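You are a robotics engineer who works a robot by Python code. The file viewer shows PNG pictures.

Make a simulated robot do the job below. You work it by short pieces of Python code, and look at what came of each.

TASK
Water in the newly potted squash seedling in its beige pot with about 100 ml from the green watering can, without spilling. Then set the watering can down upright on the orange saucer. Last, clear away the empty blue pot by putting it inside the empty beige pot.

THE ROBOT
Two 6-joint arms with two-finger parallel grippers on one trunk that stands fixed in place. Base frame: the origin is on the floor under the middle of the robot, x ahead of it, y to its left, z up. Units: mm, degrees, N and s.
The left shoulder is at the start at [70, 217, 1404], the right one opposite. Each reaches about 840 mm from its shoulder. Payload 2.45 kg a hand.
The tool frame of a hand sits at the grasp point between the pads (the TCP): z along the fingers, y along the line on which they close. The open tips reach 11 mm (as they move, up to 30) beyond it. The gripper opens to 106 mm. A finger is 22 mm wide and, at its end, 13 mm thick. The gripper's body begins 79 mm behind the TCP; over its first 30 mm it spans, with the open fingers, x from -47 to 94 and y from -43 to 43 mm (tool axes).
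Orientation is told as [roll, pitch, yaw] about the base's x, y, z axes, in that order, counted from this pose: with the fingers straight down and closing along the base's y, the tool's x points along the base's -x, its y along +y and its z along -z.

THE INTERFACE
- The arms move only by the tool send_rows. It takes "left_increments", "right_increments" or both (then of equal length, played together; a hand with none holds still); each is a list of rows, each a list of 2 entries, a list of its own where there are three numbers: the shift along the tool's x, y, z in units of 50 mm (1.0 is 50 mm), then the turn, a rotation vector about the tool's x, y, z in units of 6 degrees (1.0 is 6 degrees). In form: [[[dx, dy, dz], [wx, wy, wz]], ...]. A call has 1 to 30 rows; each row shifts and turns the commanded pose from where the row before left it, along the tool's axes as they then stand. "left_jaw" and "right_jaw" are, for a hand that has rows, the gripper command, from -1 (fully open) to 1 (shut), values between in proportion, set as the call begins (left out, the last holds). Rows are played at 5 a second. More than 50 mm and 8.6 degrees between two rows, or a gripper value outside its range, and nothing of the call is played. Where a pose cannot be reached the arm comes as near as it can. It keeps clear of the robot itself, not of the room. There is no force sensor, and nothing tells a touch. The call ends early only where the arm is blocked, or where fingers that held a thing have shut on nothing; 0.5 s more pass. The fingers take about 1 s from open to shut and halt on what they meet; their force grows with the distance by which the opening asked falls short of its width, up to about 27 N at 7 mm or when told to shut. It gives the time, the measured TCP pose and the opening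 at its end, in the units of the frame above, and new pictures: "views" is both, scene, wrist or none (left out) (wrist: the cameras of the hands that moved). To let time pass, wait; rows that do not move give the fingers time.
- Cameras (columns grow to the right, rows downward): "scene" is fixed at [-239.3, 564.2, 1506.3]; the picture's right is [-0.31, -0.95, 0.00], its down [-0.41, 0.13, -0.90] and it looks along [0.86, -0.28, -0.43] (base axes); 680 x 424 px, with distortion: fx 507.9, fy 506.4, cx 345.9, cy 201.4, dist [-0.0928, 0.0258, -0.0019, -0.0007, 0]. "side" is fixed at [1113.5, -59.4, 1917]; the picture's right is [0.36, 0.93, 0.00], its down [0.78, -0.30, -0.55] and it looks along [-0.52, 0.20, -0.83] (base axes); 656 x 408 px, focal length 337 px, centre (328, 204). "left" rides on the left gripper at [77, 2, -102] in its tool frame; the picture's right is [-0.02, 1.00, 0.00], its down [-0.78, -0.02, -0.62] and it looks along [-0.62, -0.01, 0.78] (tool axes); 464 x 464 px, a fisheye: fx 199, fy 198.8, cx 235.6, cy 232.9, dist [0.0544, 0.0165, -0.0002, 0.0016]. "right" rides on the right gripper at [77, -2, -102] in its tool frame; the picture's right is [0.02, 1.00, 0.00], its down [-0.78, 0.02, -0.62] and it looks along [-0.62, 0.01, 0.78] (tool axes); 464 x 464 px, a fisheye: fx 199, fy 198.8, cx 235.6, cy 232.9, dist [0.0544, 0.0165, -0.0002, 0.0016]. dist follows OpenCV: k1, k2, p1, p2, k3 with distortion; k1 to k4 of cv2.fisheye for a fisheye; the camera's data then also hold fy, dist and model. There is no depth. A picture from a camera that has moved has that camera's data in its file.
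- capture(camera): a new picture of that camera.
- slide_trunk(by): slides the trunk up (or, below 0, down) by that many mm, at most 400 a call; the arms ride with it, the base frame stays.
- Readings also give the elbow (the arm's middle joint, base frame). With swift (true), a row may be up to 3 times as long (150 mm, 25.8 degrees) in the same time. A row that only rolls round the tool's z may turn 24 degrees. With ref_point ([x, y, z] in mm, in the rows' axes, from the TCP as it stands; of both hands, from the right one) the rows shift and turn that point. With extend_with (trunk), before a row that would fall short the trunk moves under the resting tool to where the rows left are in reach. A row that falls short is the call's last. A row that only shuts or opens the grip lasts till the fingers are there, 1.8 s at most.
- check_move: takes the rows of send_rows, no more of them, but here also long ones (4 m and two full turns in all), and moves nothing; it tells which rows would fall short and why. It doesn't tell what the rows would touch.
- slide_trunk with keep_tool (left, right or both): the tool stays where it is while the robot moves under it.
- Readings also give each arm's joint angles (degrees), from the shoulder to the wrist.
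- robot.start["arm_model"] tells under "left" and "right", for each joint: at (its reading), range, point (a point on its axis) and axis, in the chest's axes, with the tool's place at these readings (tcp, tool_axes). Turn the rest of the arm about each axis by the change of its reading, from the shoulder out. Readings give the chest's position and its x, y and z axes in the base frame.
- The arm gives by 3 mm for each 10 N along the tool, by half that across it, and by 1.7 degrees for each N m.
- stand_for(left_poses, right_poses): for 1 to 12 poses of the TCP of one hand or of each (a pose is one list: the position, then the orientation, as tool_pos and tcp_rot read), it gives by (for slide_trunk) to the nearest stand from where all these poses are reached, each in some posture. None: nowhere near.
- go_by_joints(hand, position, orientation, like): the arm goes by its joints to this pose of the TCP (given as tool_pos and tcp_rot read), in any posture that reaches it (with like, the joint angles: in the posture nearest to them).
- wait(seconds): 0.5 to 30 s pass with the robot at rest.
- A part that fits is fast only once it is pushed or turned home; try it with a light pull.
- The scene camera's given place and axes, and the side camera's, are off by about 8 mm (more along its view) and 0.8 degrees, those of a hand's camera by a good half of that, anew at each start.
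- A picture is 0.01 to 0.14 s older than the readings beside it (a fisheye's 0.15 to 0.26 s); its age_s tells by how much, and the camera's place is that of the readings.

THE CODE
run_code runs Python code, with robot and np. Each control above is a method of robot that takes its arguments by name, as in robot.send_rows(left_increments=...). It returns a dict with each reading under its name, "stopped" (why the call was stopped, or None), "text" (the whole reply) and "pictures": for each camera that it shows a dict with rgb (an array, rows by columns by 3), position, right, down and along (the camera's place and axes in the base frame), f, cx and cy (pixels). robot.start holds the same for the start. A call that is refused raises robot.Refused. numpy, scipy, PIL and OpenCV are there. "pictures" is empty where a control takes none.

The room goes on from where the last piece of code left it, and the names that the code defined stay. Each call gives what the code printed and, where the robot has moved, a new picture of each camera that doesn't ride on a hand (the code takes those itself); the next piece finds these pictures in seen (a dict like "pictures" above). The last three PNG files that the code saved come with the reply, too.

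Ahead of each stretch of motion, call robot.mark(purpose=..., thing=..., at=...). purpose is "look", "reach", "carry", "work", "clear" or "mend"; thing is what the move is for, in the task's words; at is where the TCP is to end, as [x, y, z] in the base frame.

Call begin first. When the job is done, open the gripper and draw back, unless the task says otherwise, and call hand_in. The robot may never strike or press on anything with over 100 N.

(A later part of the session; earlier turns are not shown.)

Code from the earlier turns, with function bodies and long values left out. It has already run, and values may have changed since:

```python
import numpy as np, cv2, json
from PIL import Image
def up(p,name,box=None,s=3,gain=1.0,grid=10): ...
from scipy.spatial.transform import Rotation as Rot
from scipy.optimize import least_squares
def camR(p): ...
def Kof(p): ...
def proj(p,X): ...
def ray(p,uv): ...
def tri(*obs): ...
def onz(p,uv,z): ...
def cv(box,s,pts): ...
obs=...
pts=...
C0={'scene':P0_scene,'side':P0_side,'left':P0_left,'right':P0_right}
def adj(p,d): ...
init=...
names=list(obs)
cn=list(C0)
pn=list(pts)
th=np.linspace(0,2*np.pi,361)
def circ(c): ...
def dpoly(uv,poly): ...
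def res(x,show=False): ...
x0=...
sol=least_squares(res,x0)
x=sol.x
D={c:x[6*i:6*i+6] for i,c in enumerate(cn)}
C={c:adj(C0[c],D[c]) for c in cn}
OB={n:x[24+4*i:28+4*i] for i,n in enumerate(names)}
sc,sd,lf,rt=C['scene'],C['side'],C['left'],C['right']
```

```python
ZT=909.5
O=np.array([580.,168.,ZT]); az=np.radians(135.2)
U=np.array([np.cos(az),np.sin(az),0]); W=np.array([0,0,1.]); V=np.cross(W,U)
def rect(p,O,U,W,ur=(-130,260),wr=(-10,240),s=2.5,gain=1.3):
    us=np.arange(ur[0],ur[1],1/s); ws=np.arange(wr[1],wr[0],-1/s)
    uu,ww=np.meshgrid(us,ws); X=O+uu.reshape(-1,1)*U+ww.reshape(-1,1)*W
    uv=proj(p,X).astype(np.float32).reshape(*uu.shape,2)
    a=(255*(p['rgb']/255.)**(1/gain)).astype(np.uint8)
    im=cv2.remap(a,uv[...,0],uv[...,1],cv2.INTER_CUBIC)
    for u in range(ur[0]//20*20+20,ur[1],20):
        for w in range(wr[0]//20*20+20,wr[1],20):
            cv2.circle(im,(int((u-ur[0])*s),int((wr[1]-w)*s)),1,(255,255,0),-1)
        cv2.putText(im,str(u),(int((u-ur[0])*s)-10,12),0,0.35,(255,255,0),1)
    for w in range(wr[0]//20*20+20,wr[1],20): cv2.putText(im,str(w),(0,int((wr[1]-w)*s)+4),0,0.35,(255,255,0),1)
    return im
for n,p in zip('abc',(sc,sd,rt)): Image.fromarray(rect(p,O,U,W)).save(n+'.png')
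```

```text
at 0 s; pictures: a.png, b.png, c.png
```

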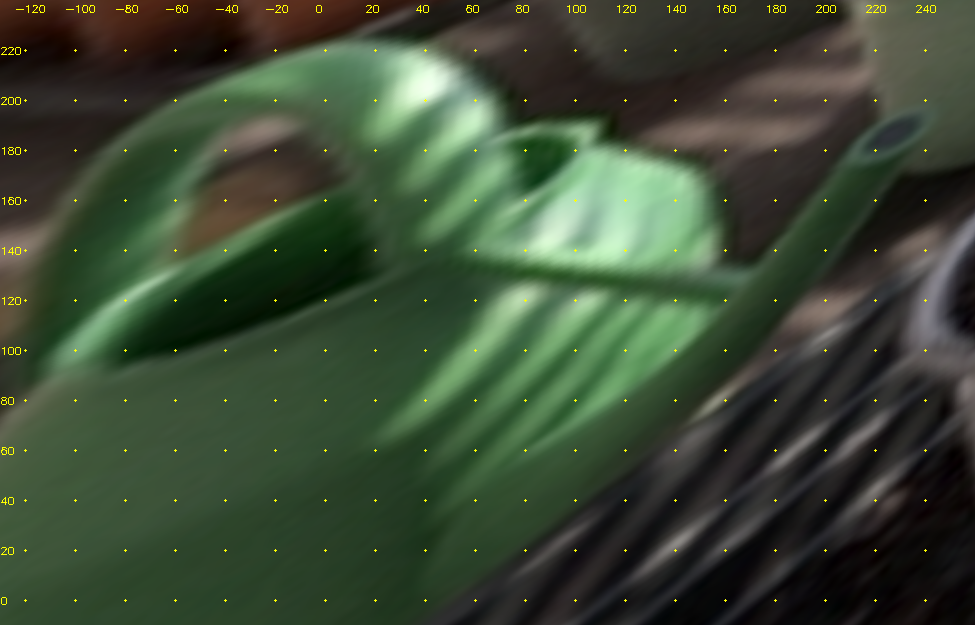

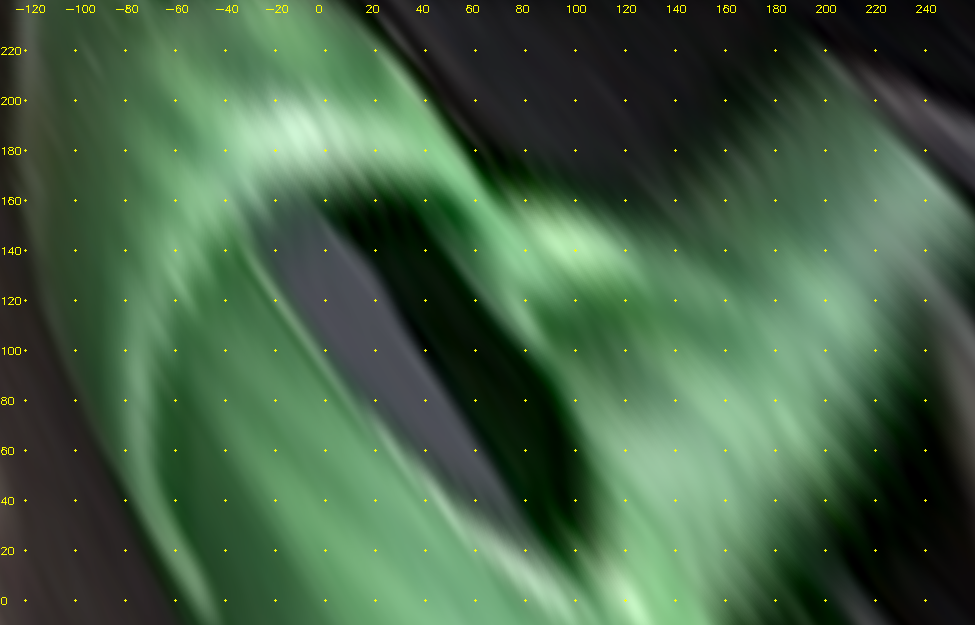

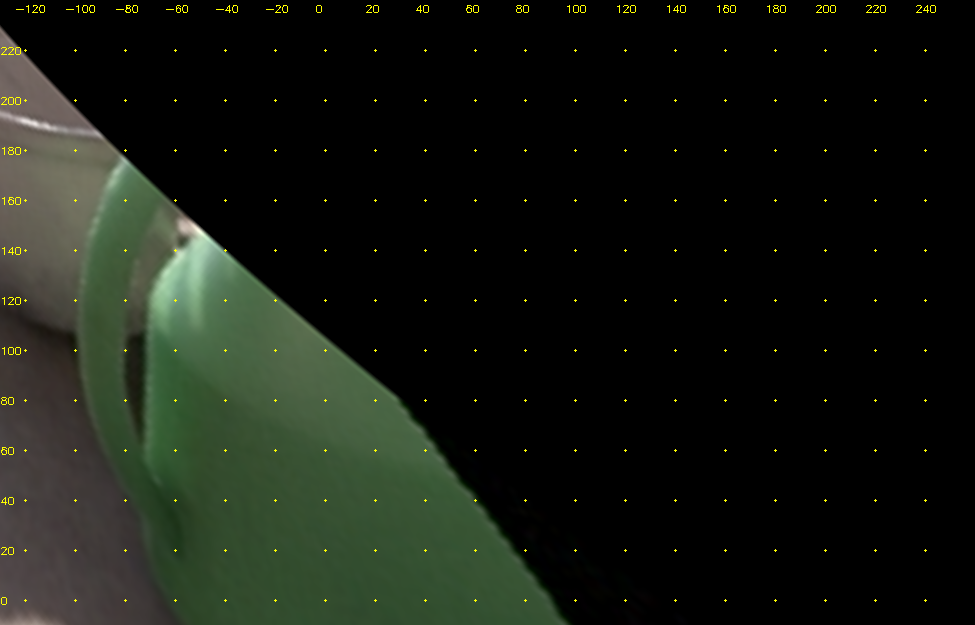

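```python
R0=np.diag([-1.,1,-1])
def rpy2R(rpy): return Rot.from_euler('xyz',rpy,degrees=True).as_matrix()@R0
def R2rpy(R): return Rot.from_matrix(R@R0.T).as_euler('xyz',degrees=True)
AM=robot.start['arm_model']
CH0=np.array(robot.start['chest position']); CA0=np.array(robot.start['chest axes']).T
def fk(hand,q,chest=None,CA=None,full=False):
    m=AM[hand]; chest=CH0 if chest is None else np.array(chest); CA=CA0 if CA is None else CA
    R=np.eye(3); t=np.zeros(3); P=[]
    for i in range(7):
        a=np.array(m['axis'][i]); p=np.array(m['point'][i]); P.append(chest+CA@(R@p+t))
        if np.linalg.norm(a)<.5: continue
        Ri=Rot.from_rotvec(a/np.linalg.norm(a)*np.radians(q[i]-m['at'][i])).as_matrix()
        t=t+R@(p-Ri@p); R=R@Ri
    pos=chest+CA@(R@np.array(m['tcp'])+t); Rt=CA@R@np.array(m['tool_axes']).T
    return (pos,Rt,np.array(P)) if full else (pos,Rt)
IDX=[0,1,3,4,5,6]
def ik(hand,pos,R,q0,dz=0):
    rg=np.array(AM[hand]['range'])[IDX]
    def f(x):
        q=np.zeros(7); q[IDX]=x; p,Rt=fk(hand,q,CH0+[0,0,dz])
        return np.r_[p-pos,200*Rot.from_matrix(Rt@R.T).as_rotvec()]
    s=least_squares(f,np.clip(np.array(q0,float)[IDX],rg[:,0]+.01,rg[:,1]-.01),bounds=(rg[:,0],rg[:,1]))
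    q=np.zeros(7); q[IDX]=s.x; return q,np.linalg.norm(s.fun)
def allik(hand,pos,R,dz=0,n=25):
    rg=np.array(AM[hand]['range']); out=[]; rs=np.random.RandomState(0)
    for _ in range(n):
        q,e=ik(hand,pos,R,rs.uniform(rg[:,0],rg[:,1]),dz)
        if e<1 and not any(np.abs(q-o).max()<2 for o in out): out.append(q)
    return [o.round(0) for o in out]
print(fk('right',robot.start['right_joint angles']),fk('left',robot.start['left_joint angles']))
def canR(azd,tilt):
    # columns: u (spout), v, w (up)
    return Rot.from_euler('ZY',[azd,tilt],degrees=True).as_matrix()
def graspRc(beta):
    b=np.radians(beta); x=np.array([-np.cos(b),0,-np.sin(b)]); z=np.array([0,-1.,0]); return np.c_[x,np.cross(z,x),z]
gc=np.array([-40,0,200.]); Rg=graspRc(22); tipc=np.array([227,0,187.])
poses={'pre':(O+canR(135.2,0)@(gc+[0,110,0]),canR(135.2,0)@Rg),'grasp':(O+canR(135.2,0)@gc,canR(135.2,0)@Rg),
 'pour':(np.array([452,383,1078])+canR(123,31)@(gc-tipc),canR(123,31)@Rg),
 'saucer110':(np.array([779,-103,914])+canR(110,0)@gc,canR(110,0)@Rg),
 'saucer100':(np.array([779,-103,914])+canR(100,0)@gc,canR(100,0)@Rg),
 'saucer120':(np.array([779,-103,914])+canR(120,0)@gc,canR(120,0)@Rg)}
for k,(p,R) in poses.items():
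    qs=allik('right',p,R,n=12)
    print(k,p.round(0),R2rpy(R).round(1),R[:,2].round(2))
    for q in qs: print('   ',q,'elbow',fk('right',q,full=True)[2][3].round(0))
```

```text
(array([ 638.25506594, -217.23481982, 1154.96237634]), array([[-1.00001761e+00, -7.17323939e-05,  3.44713800e-03],
       [-7.92553502e-05,  1.00000066e+00,  6.94719446e-07],
       [-3.44737807e-03, -1.09220285e-06, -1.00001823e+00]])) (array([ 413.31293304,  436.99110921, 1306.39051731]), array([[-1.00002028e+00,  1.51627308e-03,  3.79273673e-03],
       [ 1.50518533e-03,  9.99999017e-01, -9.55780233e-04],
       [-3.79446639e-03, -9.52390228e-04, -1.00002149e+00]]))
pre [ 531.   62. 1110.] [-90.  -22.  135.2] [0.7  0.71 0.  ]
grasp [ 608.  140. 1110.] [-90.  -22.  135.2] [0.7  0.71 0.  ]
pour [ 573.  197. 1227.] [-90.   9. 123.] [0.84 0.54 0.  ]
saucer110 [ 793. -141. 1114.] [-90. -22. 110.] [0.94 0.34 0.  ]
    [ 37.  -0.   0.  46. -71.  21.   1.] elbow [ 273. -217. 1185.]
saucer100 [ 786. -142. 1114.] [-90. -22. 100.] [0.98 0.17 0.  ]
    [ 32.  -4.   0.  53. -62.   9. -10.] elbow [ 253. -197. 1169.]
    [ 32.  -4.   0.  53. 118.  -9. 170.] elbow [ 253. -197. 1169.]
saucer120 [ 799. -138. 1114.] [-90. -22. 120.] [0.87 0.5  0.  ]
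    [ 46.   3.   0.  30. -67.  35.  -3.] elbow [ 305. -233. 1220.]
at 0 s; pictures: none, as the robot has not moved
```

```python
def graspRc(beta,psi,flip=False):
    b=np.radians(beta); x=np.array([-np.cos(b),0,-np.sin(b)]); z=np.array([0,-1.,0])
    p=np.radians(psi); z2=np.cos(p)*z+np.sin(p)*x; x2=np.cos(p)*x-np.sin(p)*z
    if flip: x2=-x2
    return np.c_[x2,np.cross(z2,x2),z2]
import time; t0=time.time()
gc=np.array([-30,0,204.])
for psi in (30,40):
  Rg=graspRc(15,psi)
  print('psi',psi)
  P={'pre':(O+canR(135.2,0)@(gc-80*Rg[:,2]),canR(135.2,0)@Rg,50),'grasp':(O+canR(135.2,0)@gc,canR(135.2,0)@Rg,50),'grasp0':(O+canR(135.2,0)@gc,canR(135.2,0)@Rg,0),
 'pour':(np.array([452,383,1078])+canR(123,31)@(gc-tipc),canR(123,31)@Rg,0)}
  for a in (55,70,85):
    for dz in (0,-150): P[f'sau{a}_{dz}']=(np.array([779,-103,914])+canR(a,0)@gc,canR(a,0)@Rg,dz)
  for k,(p,R,dz) in P.items():
    qs=allik('left',p,R,dz,n=6)
    print(k,p.round(0),R[:,2].round(2),[q.tolist() for q in qs])
print(time.time()-t0)
```

```text
psi 30
pre [ 525.  125. 1124.] [ 0.95  0.27 -0.13] []
grasp [ 601.  147. 1114.] [ 0.95  0.27 -0.13] []
grasp0 [ 601.  147. 1114.] [ 0.95  0.27 -0.13] []
pour [ 567.  206. 1225.] [0.99 0.07 0.14] [[-12.0, -10.0, 0.0, 122.0, -3.0, -12.0, 97.0]]
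sau55_0 [ 762. -128. 1118.] [ 0.43 -0.89 -0.13] []
sau55_-150 [ 762. -128. 1118.] [ 0.43 -0.89 -0.13] []
sau70_0 [ 769. -131. 1118.] [ 0.65 -0.75 -0.13] []
sau70_-150 [ 769. -131. 1118.] [ 0.65 -0.75 -0.13] [[55.0, -20.0, 0.0, 44.0, -127.0, 39.0, -167.0], [55.0, -20.0, 0.0, 44.0, 53.0, -39.0, 13.0]]
sau85_0 [ 776. -133. 1118.] [ 0.82 -0.56 -0.13] []
sau85_-150 [ 776. -133. 1118.] [ 0.82 -0.56 -0.13] []
psi 40
pre [ 523.  138. 1127.] [ 0.98  0.11 -0.17] []
grasp [ 601.  147. 1114.] [ 0.98  0.11 -0.17] [[-7.0, -19.0, 0.0, 98.0, -37.0, -11.0, 97.0]]
grasp0 [ 601.  147. 1114.] [ 0.98  0.11 -0.17] [[-7.0, -23.0, 0.0, 107.0, -22.0, -18.0, 77.0]]
pour [ 567.  206. 1225.] [ 0.98 -0.1   0.18] [[-11.0, 4.0, 0.0, 121.0, -154.0, 10.0, -99.0], [-11.0, 4.0, 0.0, 121.0, 26.0, -10.0, 82.0]]
sau55_0 [ 762. -128. 1118.] [ 0.27 -0.95 -0.17] []
sau55_-150 [ 762. -128. 1118.] [ 0.27 -0.95 -0.17] []
sau70_0 [ 769. -131. 1118.] [ 0.51 -0.85 -0.17] []
sau70_-150 [ 769. -131. 1118.] [ 0.51 -0.85 -0.17] [[67.0, -16.0, 0.0, 24.0, 68.0, -46.0, 1.0]]
sau85_0 [ 776. -133. 1118.] [ 0.71 -0.69 -0.17] []
sau85_-150 [ 776. -133. 1118.] [ 0.71 -0.69 -0.17] [[55.0, -21.0, 0.0, 45.0, -138.0, 35.0, -156.0], [55.0, -21.0, 0.0, 45.0, 42.0, -35.0, 24.0]]
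3.781353712081909
at 0 s; pictures: none, as the robot has not moved
```

```python
pl=np.array(robot.start['left_tool_pos']); Rl=rpy2R(robot.start['left_tcp_rot'])
def onplane(p,uv,X0,n):
    d=ray(p,uv); o=np.array(p['position']); return o+d*(((X0-o)@n)/(d@n))[:,None]
pp=cv((80,120),6,[(440,503),(492,645),(400,805),(333,640),(315,690),(388,850),(290,1060),(190,905)])
print(((onplane(P0_left,pp,pl-53*Rl[:,1],Rl[:,1])-pl)@Rl).round(1))
def pose6(p,R): return [float(v) for v in np.r_[p,R2rpy(R)]]
for psi in (35,40,45):
  Rg=graspRc(17,psi)
  P={'pre':(O+canR(135.2,0)@(gc-80*Rg[:,2]),canR(135.2,0)@Rg),'grasp':(O+canR(135.2,0)@gc,canR(135.2,0)@Rg),
   'lift':(O+[0,0,100]+canR(125,0)@gc,canR(125,0)@Rg),
 'pour':(np.array([452,383,1078])+canR(123,31)@(gc-tipc),canR(123,31)@Rg)}
  for a in (70,80,90):P[f'sau{a}']=(np.array([779,-103,914])+canR(a,0)@gc,canR(a,0)@Rg)
  for k,(p,R) in P.items():
    r=robot.stand_for(left_poses=[pose6(p,R)])
    print(psi,k,r['text'][:200].replace('\n',' | '),[q.tolist() for q in allik('left',p,R,-190 if 'sau' in k else 0,n=6)][:1])
```

```text
[[ 19.5 -53.    5.2]
 [ -1.3 -53.    7.8]
 [  1.7 -53.  -22.1]
 [ 21.7 -53.  -22.2]
 [ 20.4 -53.  -27.4]
 [  0.4 -53.  -27. ]
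 [  1.7 -53.  -51.9]
 [ 20.6 -53.  -51.8]]
35 pre by: -700.0 []
35 grasp by: -600.0 []
35 lift by: -400.0 []
35 pour by: 0.0 [[-11.0, -2.0, 0.0, 122.0, 9.0, -13.0, 91.0]]
35 sau70 by: None [[61.0, -18.0, 0.0, 41.0, -127.0, 46.0, -164.0]]
35 sau80 by: None [[56.0, -22.0, 0.0, 50.0, -144.0, 39.0, -151.0]]
35 sau90 by: None []
40 pre by: -600.0 []
40 grasp by: -600.0 []
40 lift by: -400.0 [[-2.0, -23.0, 0.0, 122.0, -0.0, -42.0, 54.0]]
40 pour by: 0.0 [[-11.0, 5.0, 0.0, 122.0, -157.0, 12.0, -96.0]]
40 sau70 by: None [[68.0, -16.0, 0.0, 32.0, -120.0, 49.0, -170.0]]
40 sau80 by: None [[60.0, -20.0, 0.0, 45.0, -137.0, 43.0, -155.0]]
40 sau90 by: None []
45 pre by: -600.0 []
45 grasp by: -500.0 [[-7.0, -20.0, 0.0, 109.0, -8.0, -24.0, 66.0]]
45 lift by: -300.0 [[-0.0, -16.0, 0.0, 122.0, 7.0, -46.0, 56.0]]
45 pour by: 0.0 [[-11.0, 11.0, 0.0, 120.0, -137.0, 10.0, -110.0]]
45 sau70 by: None []
45 sau80 by: None [[65.0, -18.0, 0.0, 37.0, -129.0, 46.0, -161.0]]
45 sau90 by: None [[59.0, -22.0, 0.0, 47.0, -146.0, 40.0, -147.0]]
at 0 s; pictures: scene, side
```

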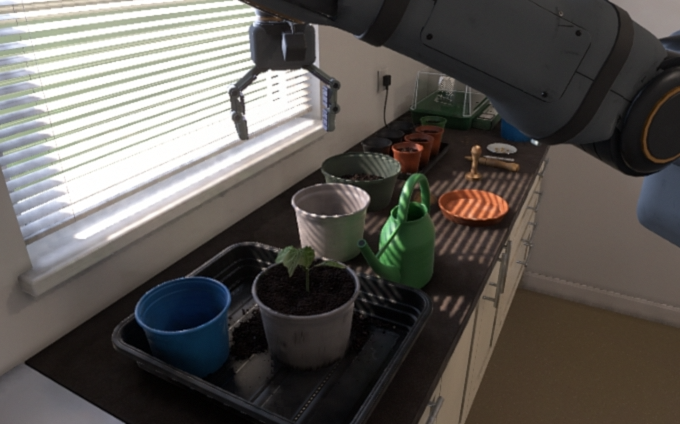

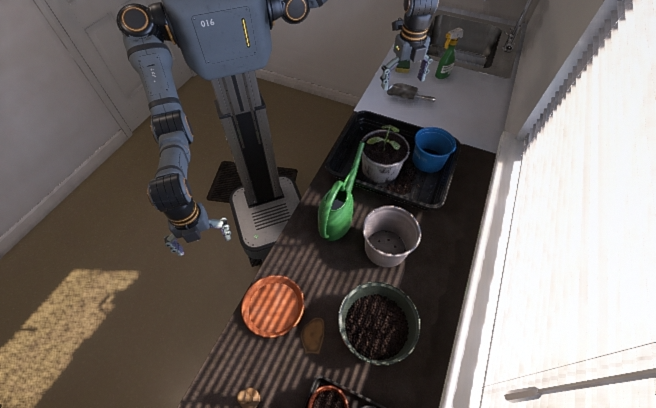

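```python
t0=time.time()
def sf(hand,p,R):
    r=robot.stand_for(**{hand+'_poses':[pose6(p,R)]}); return r.get('by')
for q1 in (-10,20,50,80):
  for q4 in (20,60,100):
    out=[]
    for q2 in (0,-5,-10,-14,-17,-20,-22):
        p,R=fk('left',[q1,q2,0,q4,0,-40,0]); out.append(sf('left',p,R))
    print(q1,q4,out)
print(time.time()-t0)
def rows_to(p0,R0_,p1,R1):
    return [[list(map(float,R0_.T@(p1-p0)/50)),list(map(float,np.degrees(Rot.from_matrix(R0_.T@R1).as_rotvec())/6))]]
Rg=graspRc(17,45)
print(robot.check_move(left_increments=rows_to(pl,Rl,O+canR(135.2,0)@gc,canR(135.2,0)@Rg))['text'])
```

```text
-10 20 [-200.0, -100.0, None, None, None, None, None]
-10 60 [-100.0, -100.0, 0.0, None, None, None, None]
-10 100 [0.0, 0.0, None, None, None, None, None]
20 20 [-200.0, -100.0, None, None, None, None, None]
20 60 [-200.0, -200.0, -500.0, -600.0, -600.0, -600.0, None]
20 100 [0.0, 0.0, 0.0, -200.0, -300.0, -300.0, -300.0]
50 20 [-300.0, -300.0, -300.0, -300.0, -500.0, None, None]
50 60 [-100.0, -100.0, -100.0, 0.0, 0.0, -100.0, -200.0]
50 100 [0.0, 0.0, 0.0, 0.0, 0.0, -100.0, -100.0]
80 20 [None, None, None, None, None, None, None]
80 60 [0.0, 0.0, 0.0, 0.0, 0.0, 0.0, 0.0]
80 100 [0.0, 0.0, 0.0, 0.0, 0.0, 0.0, 0.0]
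10.262523651123047
left hand would fall short: row 1 (row 1: the arm can't take that pose from this posture; short by 301.0 mm and 82.0 degrees; the last pose is in reach with the trunk moved by -500.0 mm; with extend_with the robot looks for a place from which the rows are in reach)
at 0 s; pictures: scene, side
```

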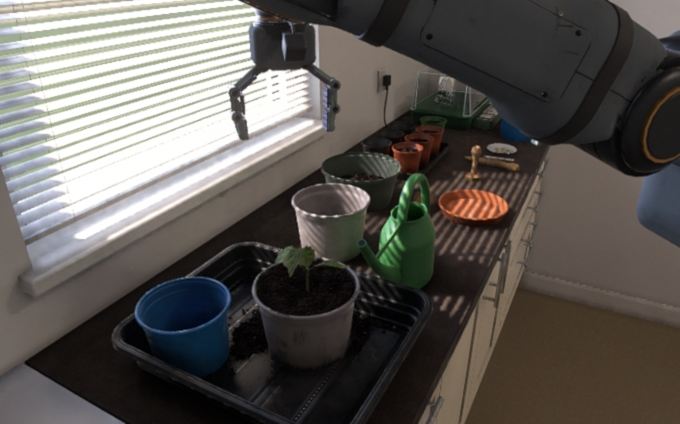

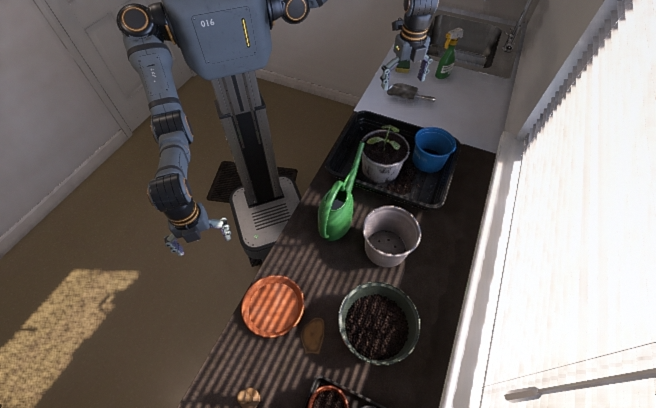

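```python
for q2 in (0,-20,-22.5):
  out=[]
  for q4 in (25,30,35,40,45,50,55,60):
    q=[90-q4/2,q2,0,q4,0,-20,0]
    p,R,PP=fk('left',q,full=True); out.append((q4,round(np.linalg.norm(PP[5]-PP[1])),round(np.linalg.norm(p-PP[1])),sf('left',p,R)))
  print(q2,out)
# saucer: tool azimuth / pitch table for TCP above saucer centre
def Rz(azd,pitch,roll=0):
    return Rot.from_euler('ZY',[azd,pitch-90],degrees=True).as_matrix()@R0@Rot.from_euler('z',roll,degrees=True).as_matrix()
for pitch in (0,20,35,50):
    print(pitch,[(a,sf('left',np.array([779,-103,1118.]),Rz(a,pitch))) for a in (-25,-30,-35,-40,-45,-50,-60)])
```

```text
0 [(25, 618, 834, None), (30, 614, 831, None), (35, 609, 826, None), (40, 603, 820, None), (45, 596, 812, None), (50, 587, 804, 0.0), (55, 577, 793, 0.0), (60, 567, 782, 0.0)]
-20 [(25, 618, 834, None), (30, 614, 831, None), (35, 609, 826, None), (40, 603, 820, None), (45, 596, 812, None), (50, 587, 804, 0.0), (55, 577, 793, 0.0), (60, 567, 782, 0.0)]
-22.5 [(25, 618, 834, None), (30, 614, 831, None), (35, 609, 826, None), (40, 603, 820, None), (45, 596, 812, None), (50, 587, 804, None), (55, 577, 793, None), (60, 567, 782, -100.0)]
code11:4: UserWarning: Gimbal lock detected. Setting third angle to zero since it is not possible to uniquely determine all angles.
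  r=robot.stand_for(**{hand+'_poses':[pose6(p,R)]}); return r.get('by')
0 [(-25, None), (-30, None), (-35, None), (-40, -400.0), (-45, -300.0), (-50, -300.0), (-60, None)]
20 [(-25, None), (-30, None), (-35, None), (-40, -300.0), (-45, -200.0), (-50, None), (-60, None)]
35 [(-25, None), (-30, None), (-35, None), (-40, None), (-45, None), (-50, None), (-60, None)]
50 [(-25, None), (-30, None), (-35, None), (-40, None), (-45, None), (-50, None), (-60, None)]
at 0 s; pictures: scene, side
```

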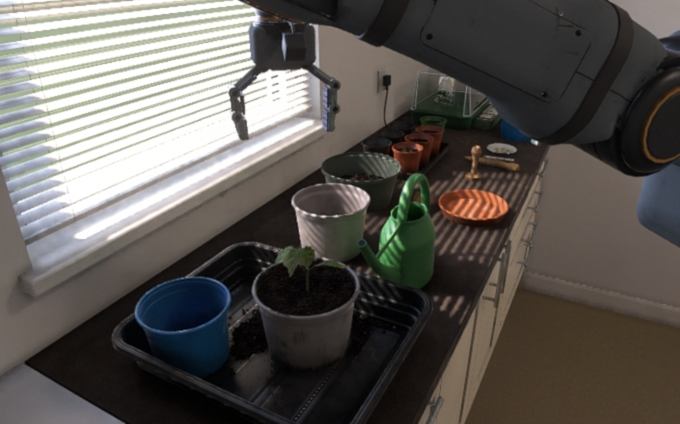

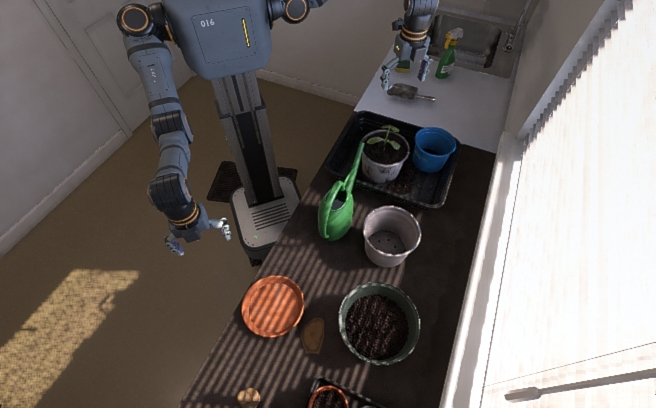

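```python
import warnings; warnings.filterwarnings('ignore')
pr=np.array(robot.start['right_tool_pos']); Rr=rpy2R(robot.start['right_tcp_rot'])
for q in ([70,0,0,35,0,-60,0],[75,0,0,25,0,-60,0],[70,-20,0,40,0,-60,0],[60,-20,0,45,0,-60,0],[50,-20,0,45,0,-60,0]):
    p,R=fk('right',q); print(q,robot.check_move(right_increments=rows_to(pr,Rr,p,R))['text'][:200])
hc=np.array([-35,0,202.])
for psi in (52,55,58):
  Rg=graspRc(17,psi); gc=hc-12*Rg[:,2]
  P={'pre':(O+canR(135.2,0)@(gc-70*Rg[:,2]),canR(135.2,0)@Rg),'grasp':(O+canR(135.2,0)@gc,canR(135.2,0)@Rg),
   'lift':(O+[0,0,80]+canR(130,5)@gc,canR(130,5)@Rg),
 'pour':(np.array([452,383,1078])+canR(123,31)@(gc-tipc),canR(123,31)@Rg)}
  for a in (92,97,102):P[f'sau{a}']=(np.array([779,-103,914])+canR(a,0)@gc,canR(a,0)@Rg)
  for k,(p,R) in P.items():
    q,e=ik('left',p,R,[0,0,0,100,40,-40,60],-270 if 'sau' in k else 0)
    print(psi,k,p.round(0),sf('left',p,R),q.round(0),round(e,1))
print('edge',onz(rt,[(200,218),(240,184),(285,150),(360,100)],ZT).round(0), onz(sd,[(181,408),(260,266),(325,170)],ZT).round(0))
print('leaves',tri((sc,(345,266)),(lf,(184.5,133.5)),(sd,(366,142))),tri((sc,(290,276)),(lf,(244,113.5))),tri((sc,(275,261)),(lf,(255,139))),tri((lf,(240,166)),(sd,(398,148))))
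```

```text
[70, 0, 0, 35, 0, -60, 0] every row is in reach
[75, 0, 0, 25, 0, -60, 0] every row is in reach
[70, -20, 0, 40, 0, -60, 0] every row is in reach
[60, -20, 0, 45, 0, -60, 0] every row is in reach
[50, -20, 0, 45, 0, -60, 0] right hand would fall short: row 1 (row 1: the arm would meet the robot's body; short by 45.0 mm and 6.0 degrees; the last pose is in reach with the trunk moved by -200.0 mm; with extend_with the robo
52 pre [ 525.  151. 1130.] -700.0 [-21. -20.   0. 126.  14. -32.  46.] 0.0
52 grasp [ 593.  144. 1114.] -500.0 [ -7. -14.   0. 112.   8. -29.  57.] 0.0
52 lift [ 579.  157. 1196.] 0.0 [ -6.  -7.   0. 124.  17. -40.  61.] 0.0
52 pour [ 559.  205. 1224.] 0.0 [-12.  19.   0. 119.  83.  -9.  37.] 0.0
52 sau92 [ 773. -129. 1119.] None [ 68. -20.   0.  46.  36. -50.  39.] 0.0
52 sau97 [ 775. -130. 1119.] -300.0 [ 66. -22.   0.  50.  27. -48.  45.] 0.0
52 sau102 [ 777. -130. 1119.] None [ 66. -23.   0.  50.  22. -46.  50.] 7.0
55 pre [ 526.  155. 1131.] -400.0 [-19. -13.   0. 126.  17. -34.  51.] 0.0
55 grasp [ 593.  145. 1114.] -400.0 [ -7. -11.   0. 112.  13. -31.  56.] 0.0
55 lift [ 580.  158. 1196.] 0.0 [ -5.  -2.   0. 123.  22. -41.  62.] 0.0
55 pour [ 559.  205. 1223.] 0.0 [-12.  22.   0. 118. 100. -11.  23.] 0.0
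55 sau92 [ 773. -129. 1119.] None [ 71. -19.   0.  42.  41. -52.  36.] 0.0
55 sau97 [ 775. -129. 1119.] None [ 68. -21.   0.  46.  33. -50.  42.] 0.0
55 sau102 [ 778. -129. 1119.] None [ 66. -23.   0.  49.  24. -48.  49.] 0.0
58 pre [ 527.  159. 1132.] 0.0 [-18.  -6.   0. 126.  20. -36.  55.] 0.0
58 grasp [ 593.  146. 1114.] 0.0 [ -6.  -8.   0. 112.  18. -33.  55.] 0.0
58 lift [ 580.  158. 1196.] 0.0 [ -4.   2.   0. 123.  27. -42.  62.] 0.0
58 pour [ 559.  206. 1223.] 0.0 [-11.  25.   0. 116. 113. -13.  13.] 0.0
58 sau92 [ 774. -128. 1119.] None [ 74. -17.   0.  36.  46. -53.  32.] 0.0
58 sau97 [ 776. -129. 1119.] None [ 71. -19.   0.  42.  38. -51.  39.] 0.0
58 sau102 [ 778. -129. 1119.] None [ 68. -21.   0.  46.  29. -49.  46.] 0.0
edge [[ 803. -288.  910.]
 [ 723. -206.  910.]
 [ 652. -129.  910.]
 [ 544.   -6.  910.]] [[ 941. -393.  910.]
 [ 637. -107.  910.]
 [ 343.  226.  910.]]
leaves (array([ 399.8,  357.5, 1068.1]), [[2.2, 0.5], [0.7, 0.5], [0.6, -0.2]]) (array([ 369.7,  454.1, 1089.1]), [[0.1, -0.0], [0.1, 0.0]]) (array([ 407.7,  469.5, 1095. ]), [[-0.4, -0.0], [-0.3, -0.1]]) (array([ 462.1,  446.6, 1065.5]), [[-0.2, -0.1], [0.1, -0.0]])
at 0 s; pictures: scene, side
```

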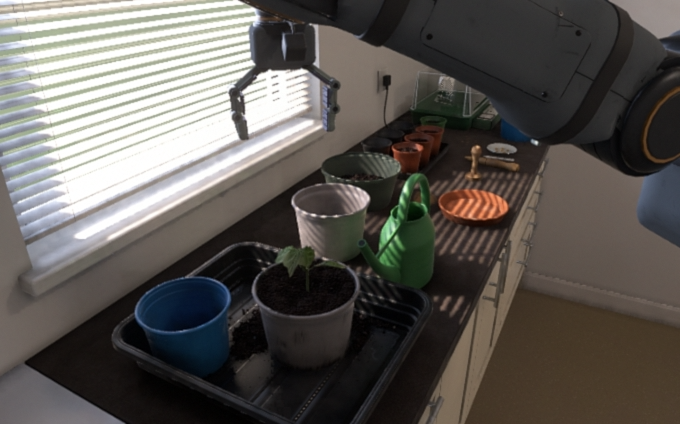

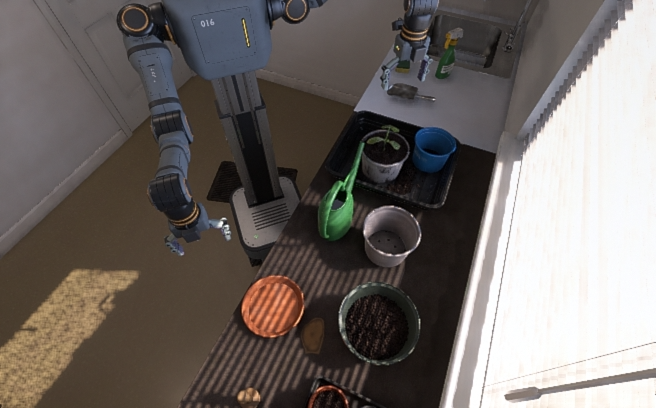

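```python
def Rtool(azd,pitch,xup):
    a,p,r=np.radians([azd,pitch,xup]); z=np.array([np.cos(a)*np.cos(p),np.sin(a)*np.cos(p),-np.sin(p)])
    h=np.array([np.sin(a),-np.cos(a),0]); u=np.cross(h,z); x=np.cos(r)*h+np.sin(r)*u
    return np.c_[x,np.cross(z,x),z]
Rg=graspRc(17,59); print((canR(135.2,0)@Rg).round(2))
pI=np.array([495,135,1195.]); RI=Rtool(-22,32,8); print(RI.round(2))
q0=np.array(robot.start['left_joint angles'])
qI,e=ik('left',pI,RI,[0,0,0,120,25,-60,60]); print(qI.round(0),e,sf('left',pI,RI))
for t in np.linspace(0,1,11):
    p,R,PP=fk('left',q0+(qI-q0)*t,full=True); print(round(t,1),p.round(0),R[:,2].round(2),'wrist',PP[5].round(0),'elbow',PP[3].round(0))
def camat(p,R,hand='left'):
    P=C0[hand]; p0,R0_=(pl,Rl) if hand=='left' else (pr,Rr)
    q=dict(P); q['position']=p+R@R0_.T@(P['position']-p0)
    for k in('right','down','along'): q[k]=R@R0_.T@P[k]
    return q
cI=camat(pI,RI); print(cI['position'])
print(proj(cI,[O+canR(135.2,0)@np.array(v,float) for v in [(-60,0,0),(60,0,0),(0,0,140),(-35,0,202),(-90,0,110),(227,0,187)]]).round(0))
up(P0_left,'a.png',(60,180,420,360),s=4,gain=1.3)
```

```text
[[-0.25 -0.21  0.94]
 [-0.96  0.21 -0.21]
 [-0.15 -0.96 -0.25]]
[[-0.3  -0.54  0.79]
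 [-0.95  0.07 -0.32]
 [ 0.12 -0.84 -0.53]]
[ -5. -10.   0. 139.  14. -81.  75.] 5.867821070947501e-13 None
0.0 [ 413.  437. 1306.] [ 0. -0. -1.] wrist [ 412.  437. 1523.] elbow [  93.  488. 1526.]
0.1 [ 419.  424. 1248.] [ 0.03 -0.05 -1.  ] wrist [ 413.  434. 1465.] elbow [  97.  508. 1465.]
0.2 [ 426.  397. 1197.] [ 0.07 -0.11 -0.99] wrist [ 410.  420. 1412.] elbow [ 100.  514. 1401.]
0.3 [ 434.  360. 1155.] [ 0.14 -0.17 -0.98] wrist [ 405.  397. 1367.] elbow [ 101.  506. 1337.]
0.4 [ 443.  316. 1126.] [ 0.22 -0.24 -0.95] wrist [ 397.  367. 1332.] elbow [ 100.  484. 1276.]
0.5 [ 454.  269. 1111.] [ 0.31 -0.3  -0.9 ] wrist [ 387.  334. 1307.] elbow [  97.  451. 1221.]
0.6 [ 465.  223. 1110.] [ 0.41 -0.36 -0.84] wrist [ 376.  301. 1293.] elbow [  93.  406. 1175.]
0.7 [ 475.  184. 1122.] [ 0.52 -0.39 -0.76] wrist [ 363.  270. 1287.] elbow [  88.  353. 1139.]
0.8 [ 485.  155. 1143.] [ 0.62 -0.4  -0.68] wrist [ 351.  242. 1289.] elbow [  82.  293. 1116.]
0.9 [ 492.  138. 1169.] [ 0.71 -0.38 -0.6 ] wrist [ 338.  220. 1298.] elbow [  77.  229. 1106.]
1.0 [ 495.  135. 1195.] [ 0.79 -0.32 -0.53] wrist [ 324.  204. 1310.] elbow [  73.  166. 1110.]
[ 392.35905194   93.06585632 1256.48343984]
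[[323. 176.]
 [360. 226.]
 [293. 213.]
 [246. 201.]
 [275. 167.]
 [355. 379.]]
at 0 s; pictures: scene, side, a.png
```

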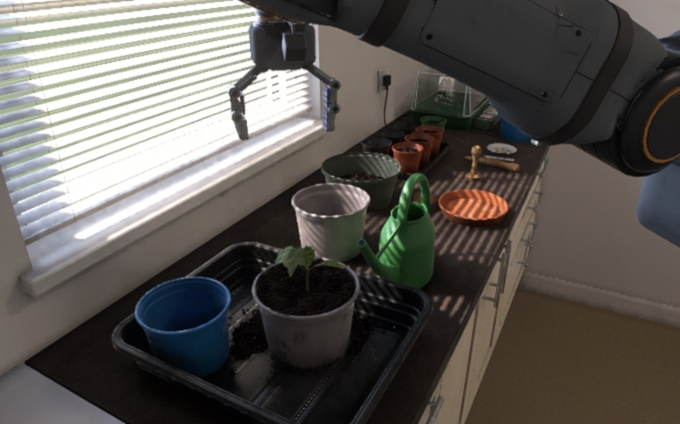

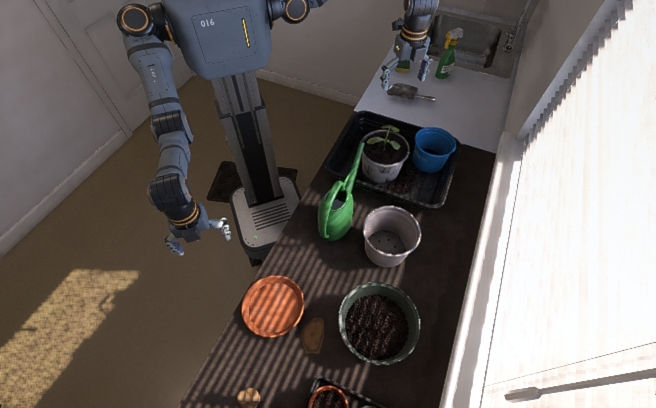

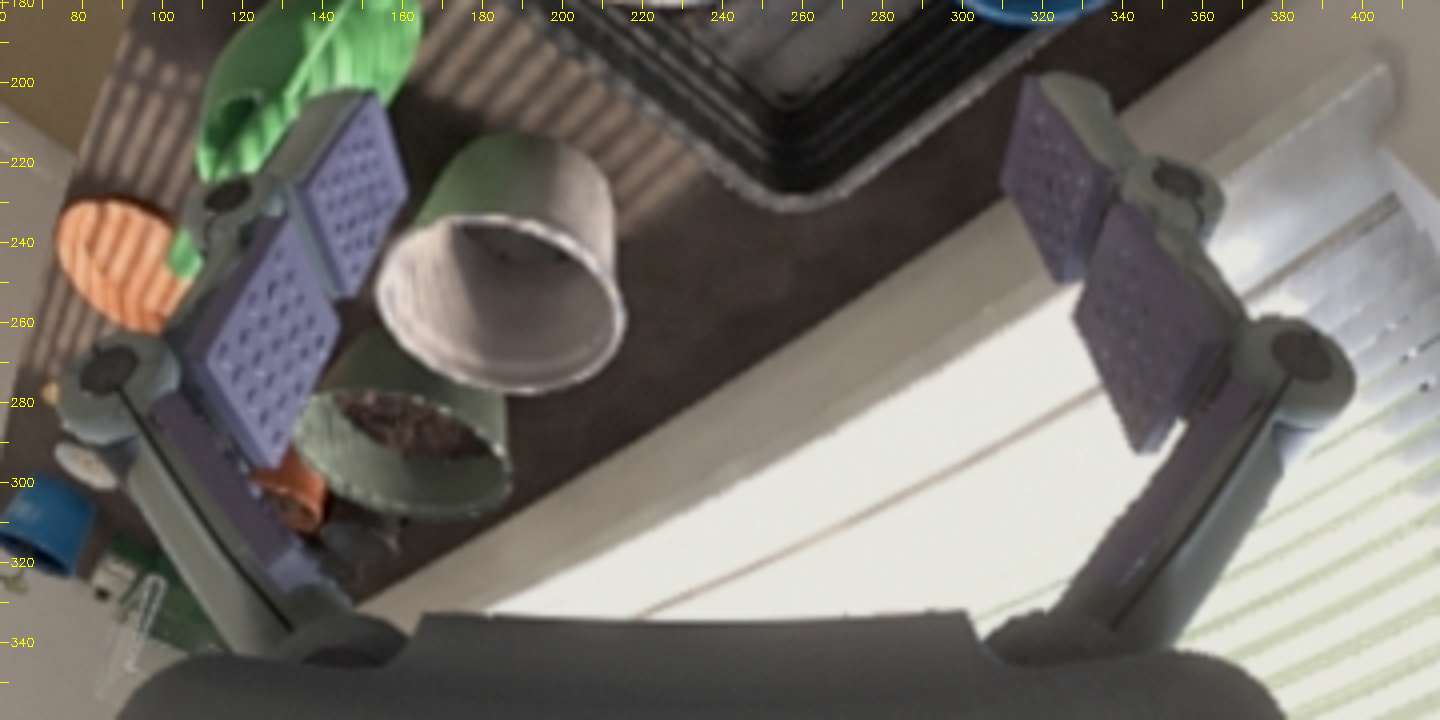

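```python
def draw(im,p,X,box,s,col=(255,0,0),line=True,r=2):
    uv=((proj(p,X)-box[:2]+0.5)*s)
    if line: cv2.polylines(im,[(uv*16).astype(np.int32)],False,col,1,cv2.LINE_AA,4)
    else:
        for q in uv: cv2.circle(im,(int(q[0]),int(q[1])),r,col,-1)
def pads(p,R,op=106,z1=11,z0=-50):
    return [np.array([p+R@np.array([x,sg*op/2,z]) for x,z in [(-11,z0),(11,z0),(11,z1),(-11,z1),(-11,z0)]]) for sg in (1,-1)]
for n,cam,box,s,(p,R) in (('a',sc,(210,0,360,150),7,(pl,Rl)),('b',sd,(365,10,445,100),10,(pl,Rl)),('c',sd,(150,190,245,270),10,(pr,Rr))):
    im=up(cam,n+'.png',box,s,gain=1.5)
    for X in pads(p,R): draw(im,cam,X,np.array(box),s)
    Image.fromarray(im).save(n+'.png')
L=cv((60,180),4,[(373,95),(408,195),(347,298),(300,195),(290,220),(338,330),(275,468),(205,358)])
Rr_=cv((60,180),4,[(1027,77),(1000,185),(1058,283),(1100,178),(1122,205),(1074,317),(1140,455),(1205,345)])
print(((onplane(P0_left,L,pl-53*Rl[:,1],Rl[:,1])-pl)@Rl).round(1))
print(((onplane(P0_left,Rr_,pl+53*Rl[:,1],Rl[:,1])-pl)@Rl).round(1))
print((P0_left['position']-pl)@Rl,(P0_right['position']-pr)@Rr)
```

```text
[[ 19.6 -53.    5.1]
 [ -2.  -53.    7.2]
 [  1.5 -53.  -22.2]
 [ 21.2 -53.  -23.3]
 [ 20.4 -53.  -27.4]
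 [  0.2 -53.  -27.5]
 [  1.3 -53.  -51.8]
 [ 21.2 -53.  -51.6]]
[[ 16.8  53.   11.9]
 [ -6.2  53.   12.7]
 [ -2.8  53.  -16.9]
 [ 18.2  53.  -18.6]
 [ 19.1  53.  -25.6]
 [ -2.7  53.  -24.3]
 [ -1.3  53.  -49.8]
 [ 19.1  53.  -50. ]]
[ 77.97458887   0.82552837 -99.96565407] [  76.5   -1.4 -102.8]
at 0 s; pictures: a.png, b.png, c.png
```

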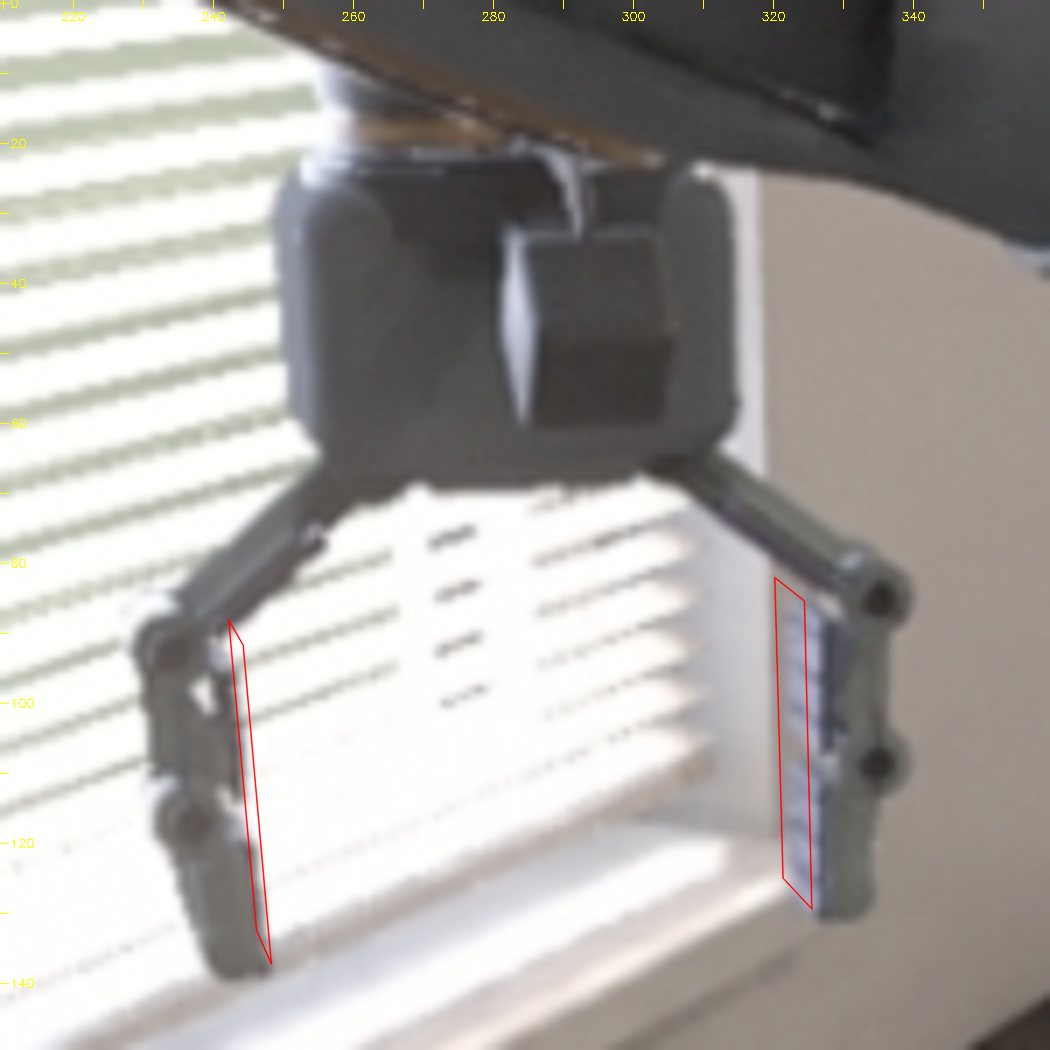

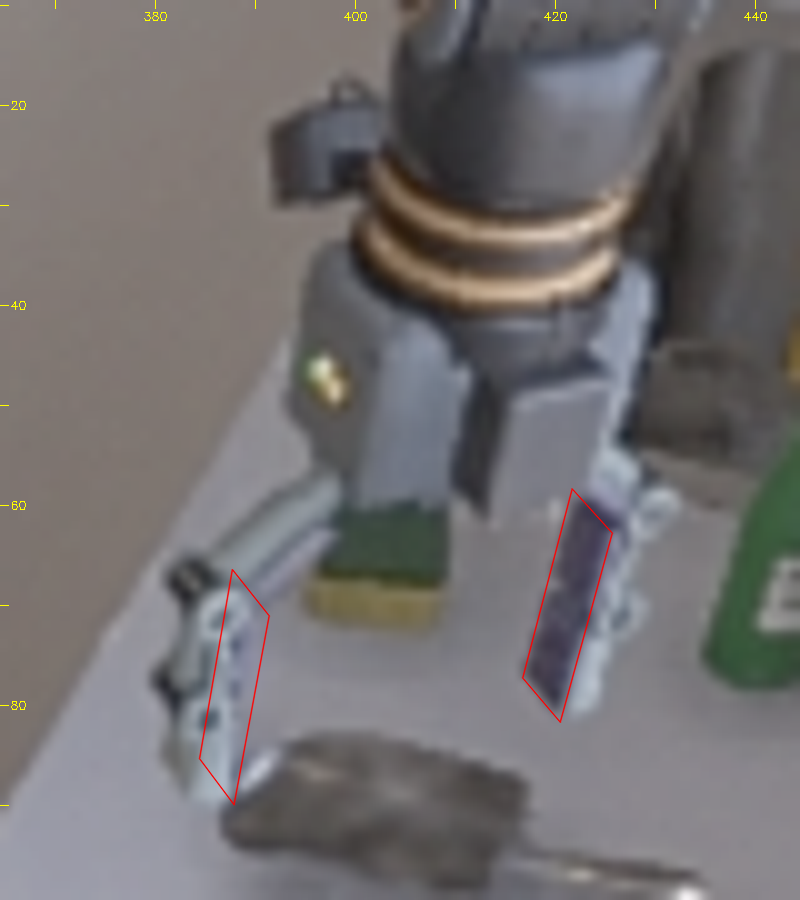

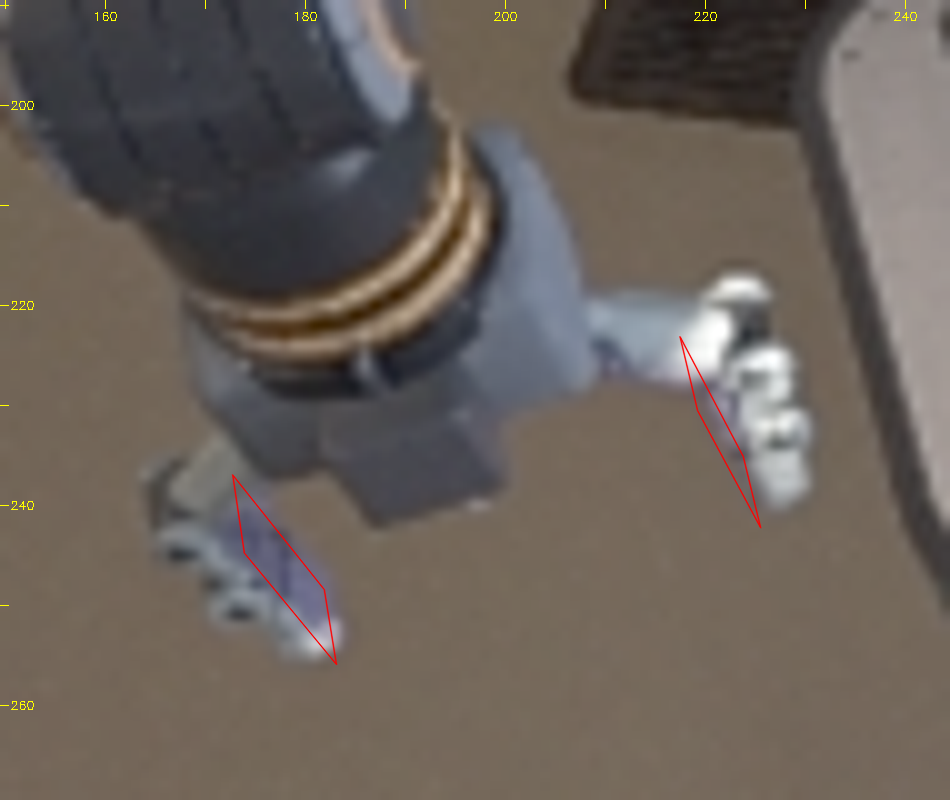

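```python
PAD=np.array([8.,0,11.])
def handpts(p,R,op=106):
    adv=np.sqrt(51**2-(op/2-15)**2)-33
    L=[(x,s*(op/2+t),z+adv) for x in(-3,19) for s in(1,-1) for t,z in((0,11),(13,11),(21,-24),(22,-55))]
    L+=[(x,y,z) for x in(-20,30) for y in(-43,43) for z in(-82,-140)]+[(-47,y,z) for y in(-20,20) for z in(-79,-120)]+[(94,y,z) for y in(-15,15) for z in(-100,-130)]
    return p+np.array(L)@R.T
for pI,RI in [((505,185,1225),Rtool(-35,35,5)),((520,190,1240),Rtool(-30,25,5)),((530,200,1260),Rtool(-30,20,5)),((515,215,1260),Rtool(-35,25,5)),((520,240,1270),Rtool(-30,25,5)),((520,260,1280),Rtool(-30,30,5))]:
    pI=np.array(pI,float)
    qI,e=ik('left',pI,RI,[0,30,0,120,45,-60,60]); 
    T=[fk('left',q0+(qI-q0)*t) for t in np.linspace(0,1,21)]
    zs=[handpts(*t)[:,2].min() for t in T]; i=int(np.argmin(zs))
    print(pI,qI.round(0),round(e,1),sf('left',pI,RI),'min tcp z',round(min(t[0][2] for t in T)),'min hand z',round(zs[i]),T[i][0].round(0))
```

```text
[ 505.  185. 1225.] [  3.  45.   0. 133.  57. -66.  95.] 0.0 0.0 min tcp z 1184 min hand z 1136 [ 486.  255. 1187.]
[ 520.  190. 1240.] [ -2.  50.   0. 134.  50. -50. 102.] 0.0 0.0 min tcp z 1185 min hand z 1134 [ 502.  273. 1188.]
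[ 530.  200. 1260.] [ -4.  58.   0. 133.  52. -39. 106.] 0.0 0.0 min tcp z 1201 min hand z 1149 [ 518.  283. 1206.]
[ 515.  215. 1260.] [-10.  90.   0. 131.  65. -19. 115.] 5.0 -200.0 min tcp z 1229 min hand z 1175 [ 526.  292. 1233.]
[ 520.  240. 1270.] [ -8.  90.   0. 130.  59. -23. 124.] 15.1 -200.0 min tcp z 1239 min hand z 1185 [ 534.  310. 1243.]
[ 520.  260. 1280.] [ -2.  90.   0. 127.  77. -32. 109.] 18.3 -200.0 min tcp z 1252 min hand z 1202 [ 523.  314. 1256.]
at 0 s; pictures: scene, side
```

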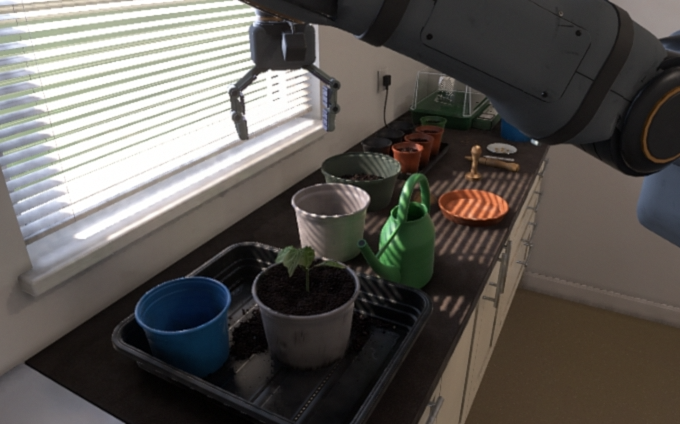

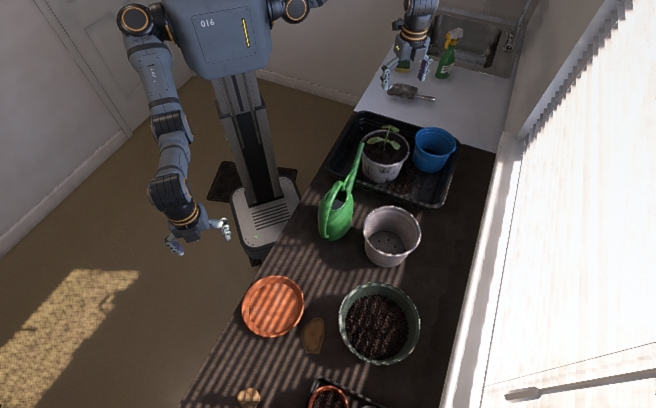

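```python
skel=np.array([(45,0,140),(45,0,180),(20,0,203),(-10,0,208),(-50,0,195),(-75,0,170),(227,0,187),(200,0,150),(170,0,115),(110,0,130)],float)@canR(135.2,0).T+O
skel=np.r_[skel,[[400,357,1068],[370,454,1089],[408,470,1095],[405,430,1105]]]
pI=np.array([505,180,1235.]); RI=Rtool(-33,33,5)
qI,e=ik('left',pI,RI,[0,30,0,120,45,-60,60]); print(qI.round(1),e)
T=[fk('left',q0+(qI-q0)*t) for t in np.linspace(0,1,21)]
cl=[np.linalg.norm(handpts(*t)[:,None]-skel[None],axis=2).min() for t in T]; print(np.round(cl), min(t[0][2] for t in T))
assert min(cl)>45
robot.mark(purpose='reach',thing='green watering can',at=[595,153,1115])
r=robot.go_by_joints(hand='left',position=list(map(float,pI)),orientation=list(map(float,R2rpy(RI))),like=list(map(float,qI)))
print(r['text']); last=r
L1=robot.capture(camera='left')['pictures']['left']
up(L1,'a.png',s=2.2,gain=1.3);
```

```text
[  2.9  43.8   0.  134.9  53.1 -66.   97.4] 6.549234377587284e-13
[195. 180. 161. 143. 125. 108.  93.  80.  71.  70.  72.  59.  48.  48.
  58.  74.  84.  97. 102. 102. 104.] 1184.7072547117907
clock: 2.9
left_tool_pos: [507.5, 179.0, 1233.7]
left_tcp_rot: [-56.7, 4.3, 59.9]
left_opening: 106.2
left_joint angles: [-23.2, 136.7, 0.0, 135.3, 147.5, 19.4, 64.2]
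left_elbow: [179.4, 422.3, 1590.1]
right_tool_pos: [641.7, -215.8, 1152.3]
right_tcp_rot: [-0.1, 0.0, 0.0]
right_opening: 105.9
right_joint angles: [55.7, 0.0, 0.0, 59.5, -0.1, -115.1, 0.0]
right_elbow: [331.8, -216.2, 1260.6]
trunk travel left (down, up): [-877.0, 63.0]
chest position: [4.5, 0.2, 1403.6]
chest axes: [[1.0, 0.0, -0.0038], [0.0, 1.0, -0.0002], [0.0038, 0.0002, 1.0]]
at 3 s; pictures: scene, side, a.png
```

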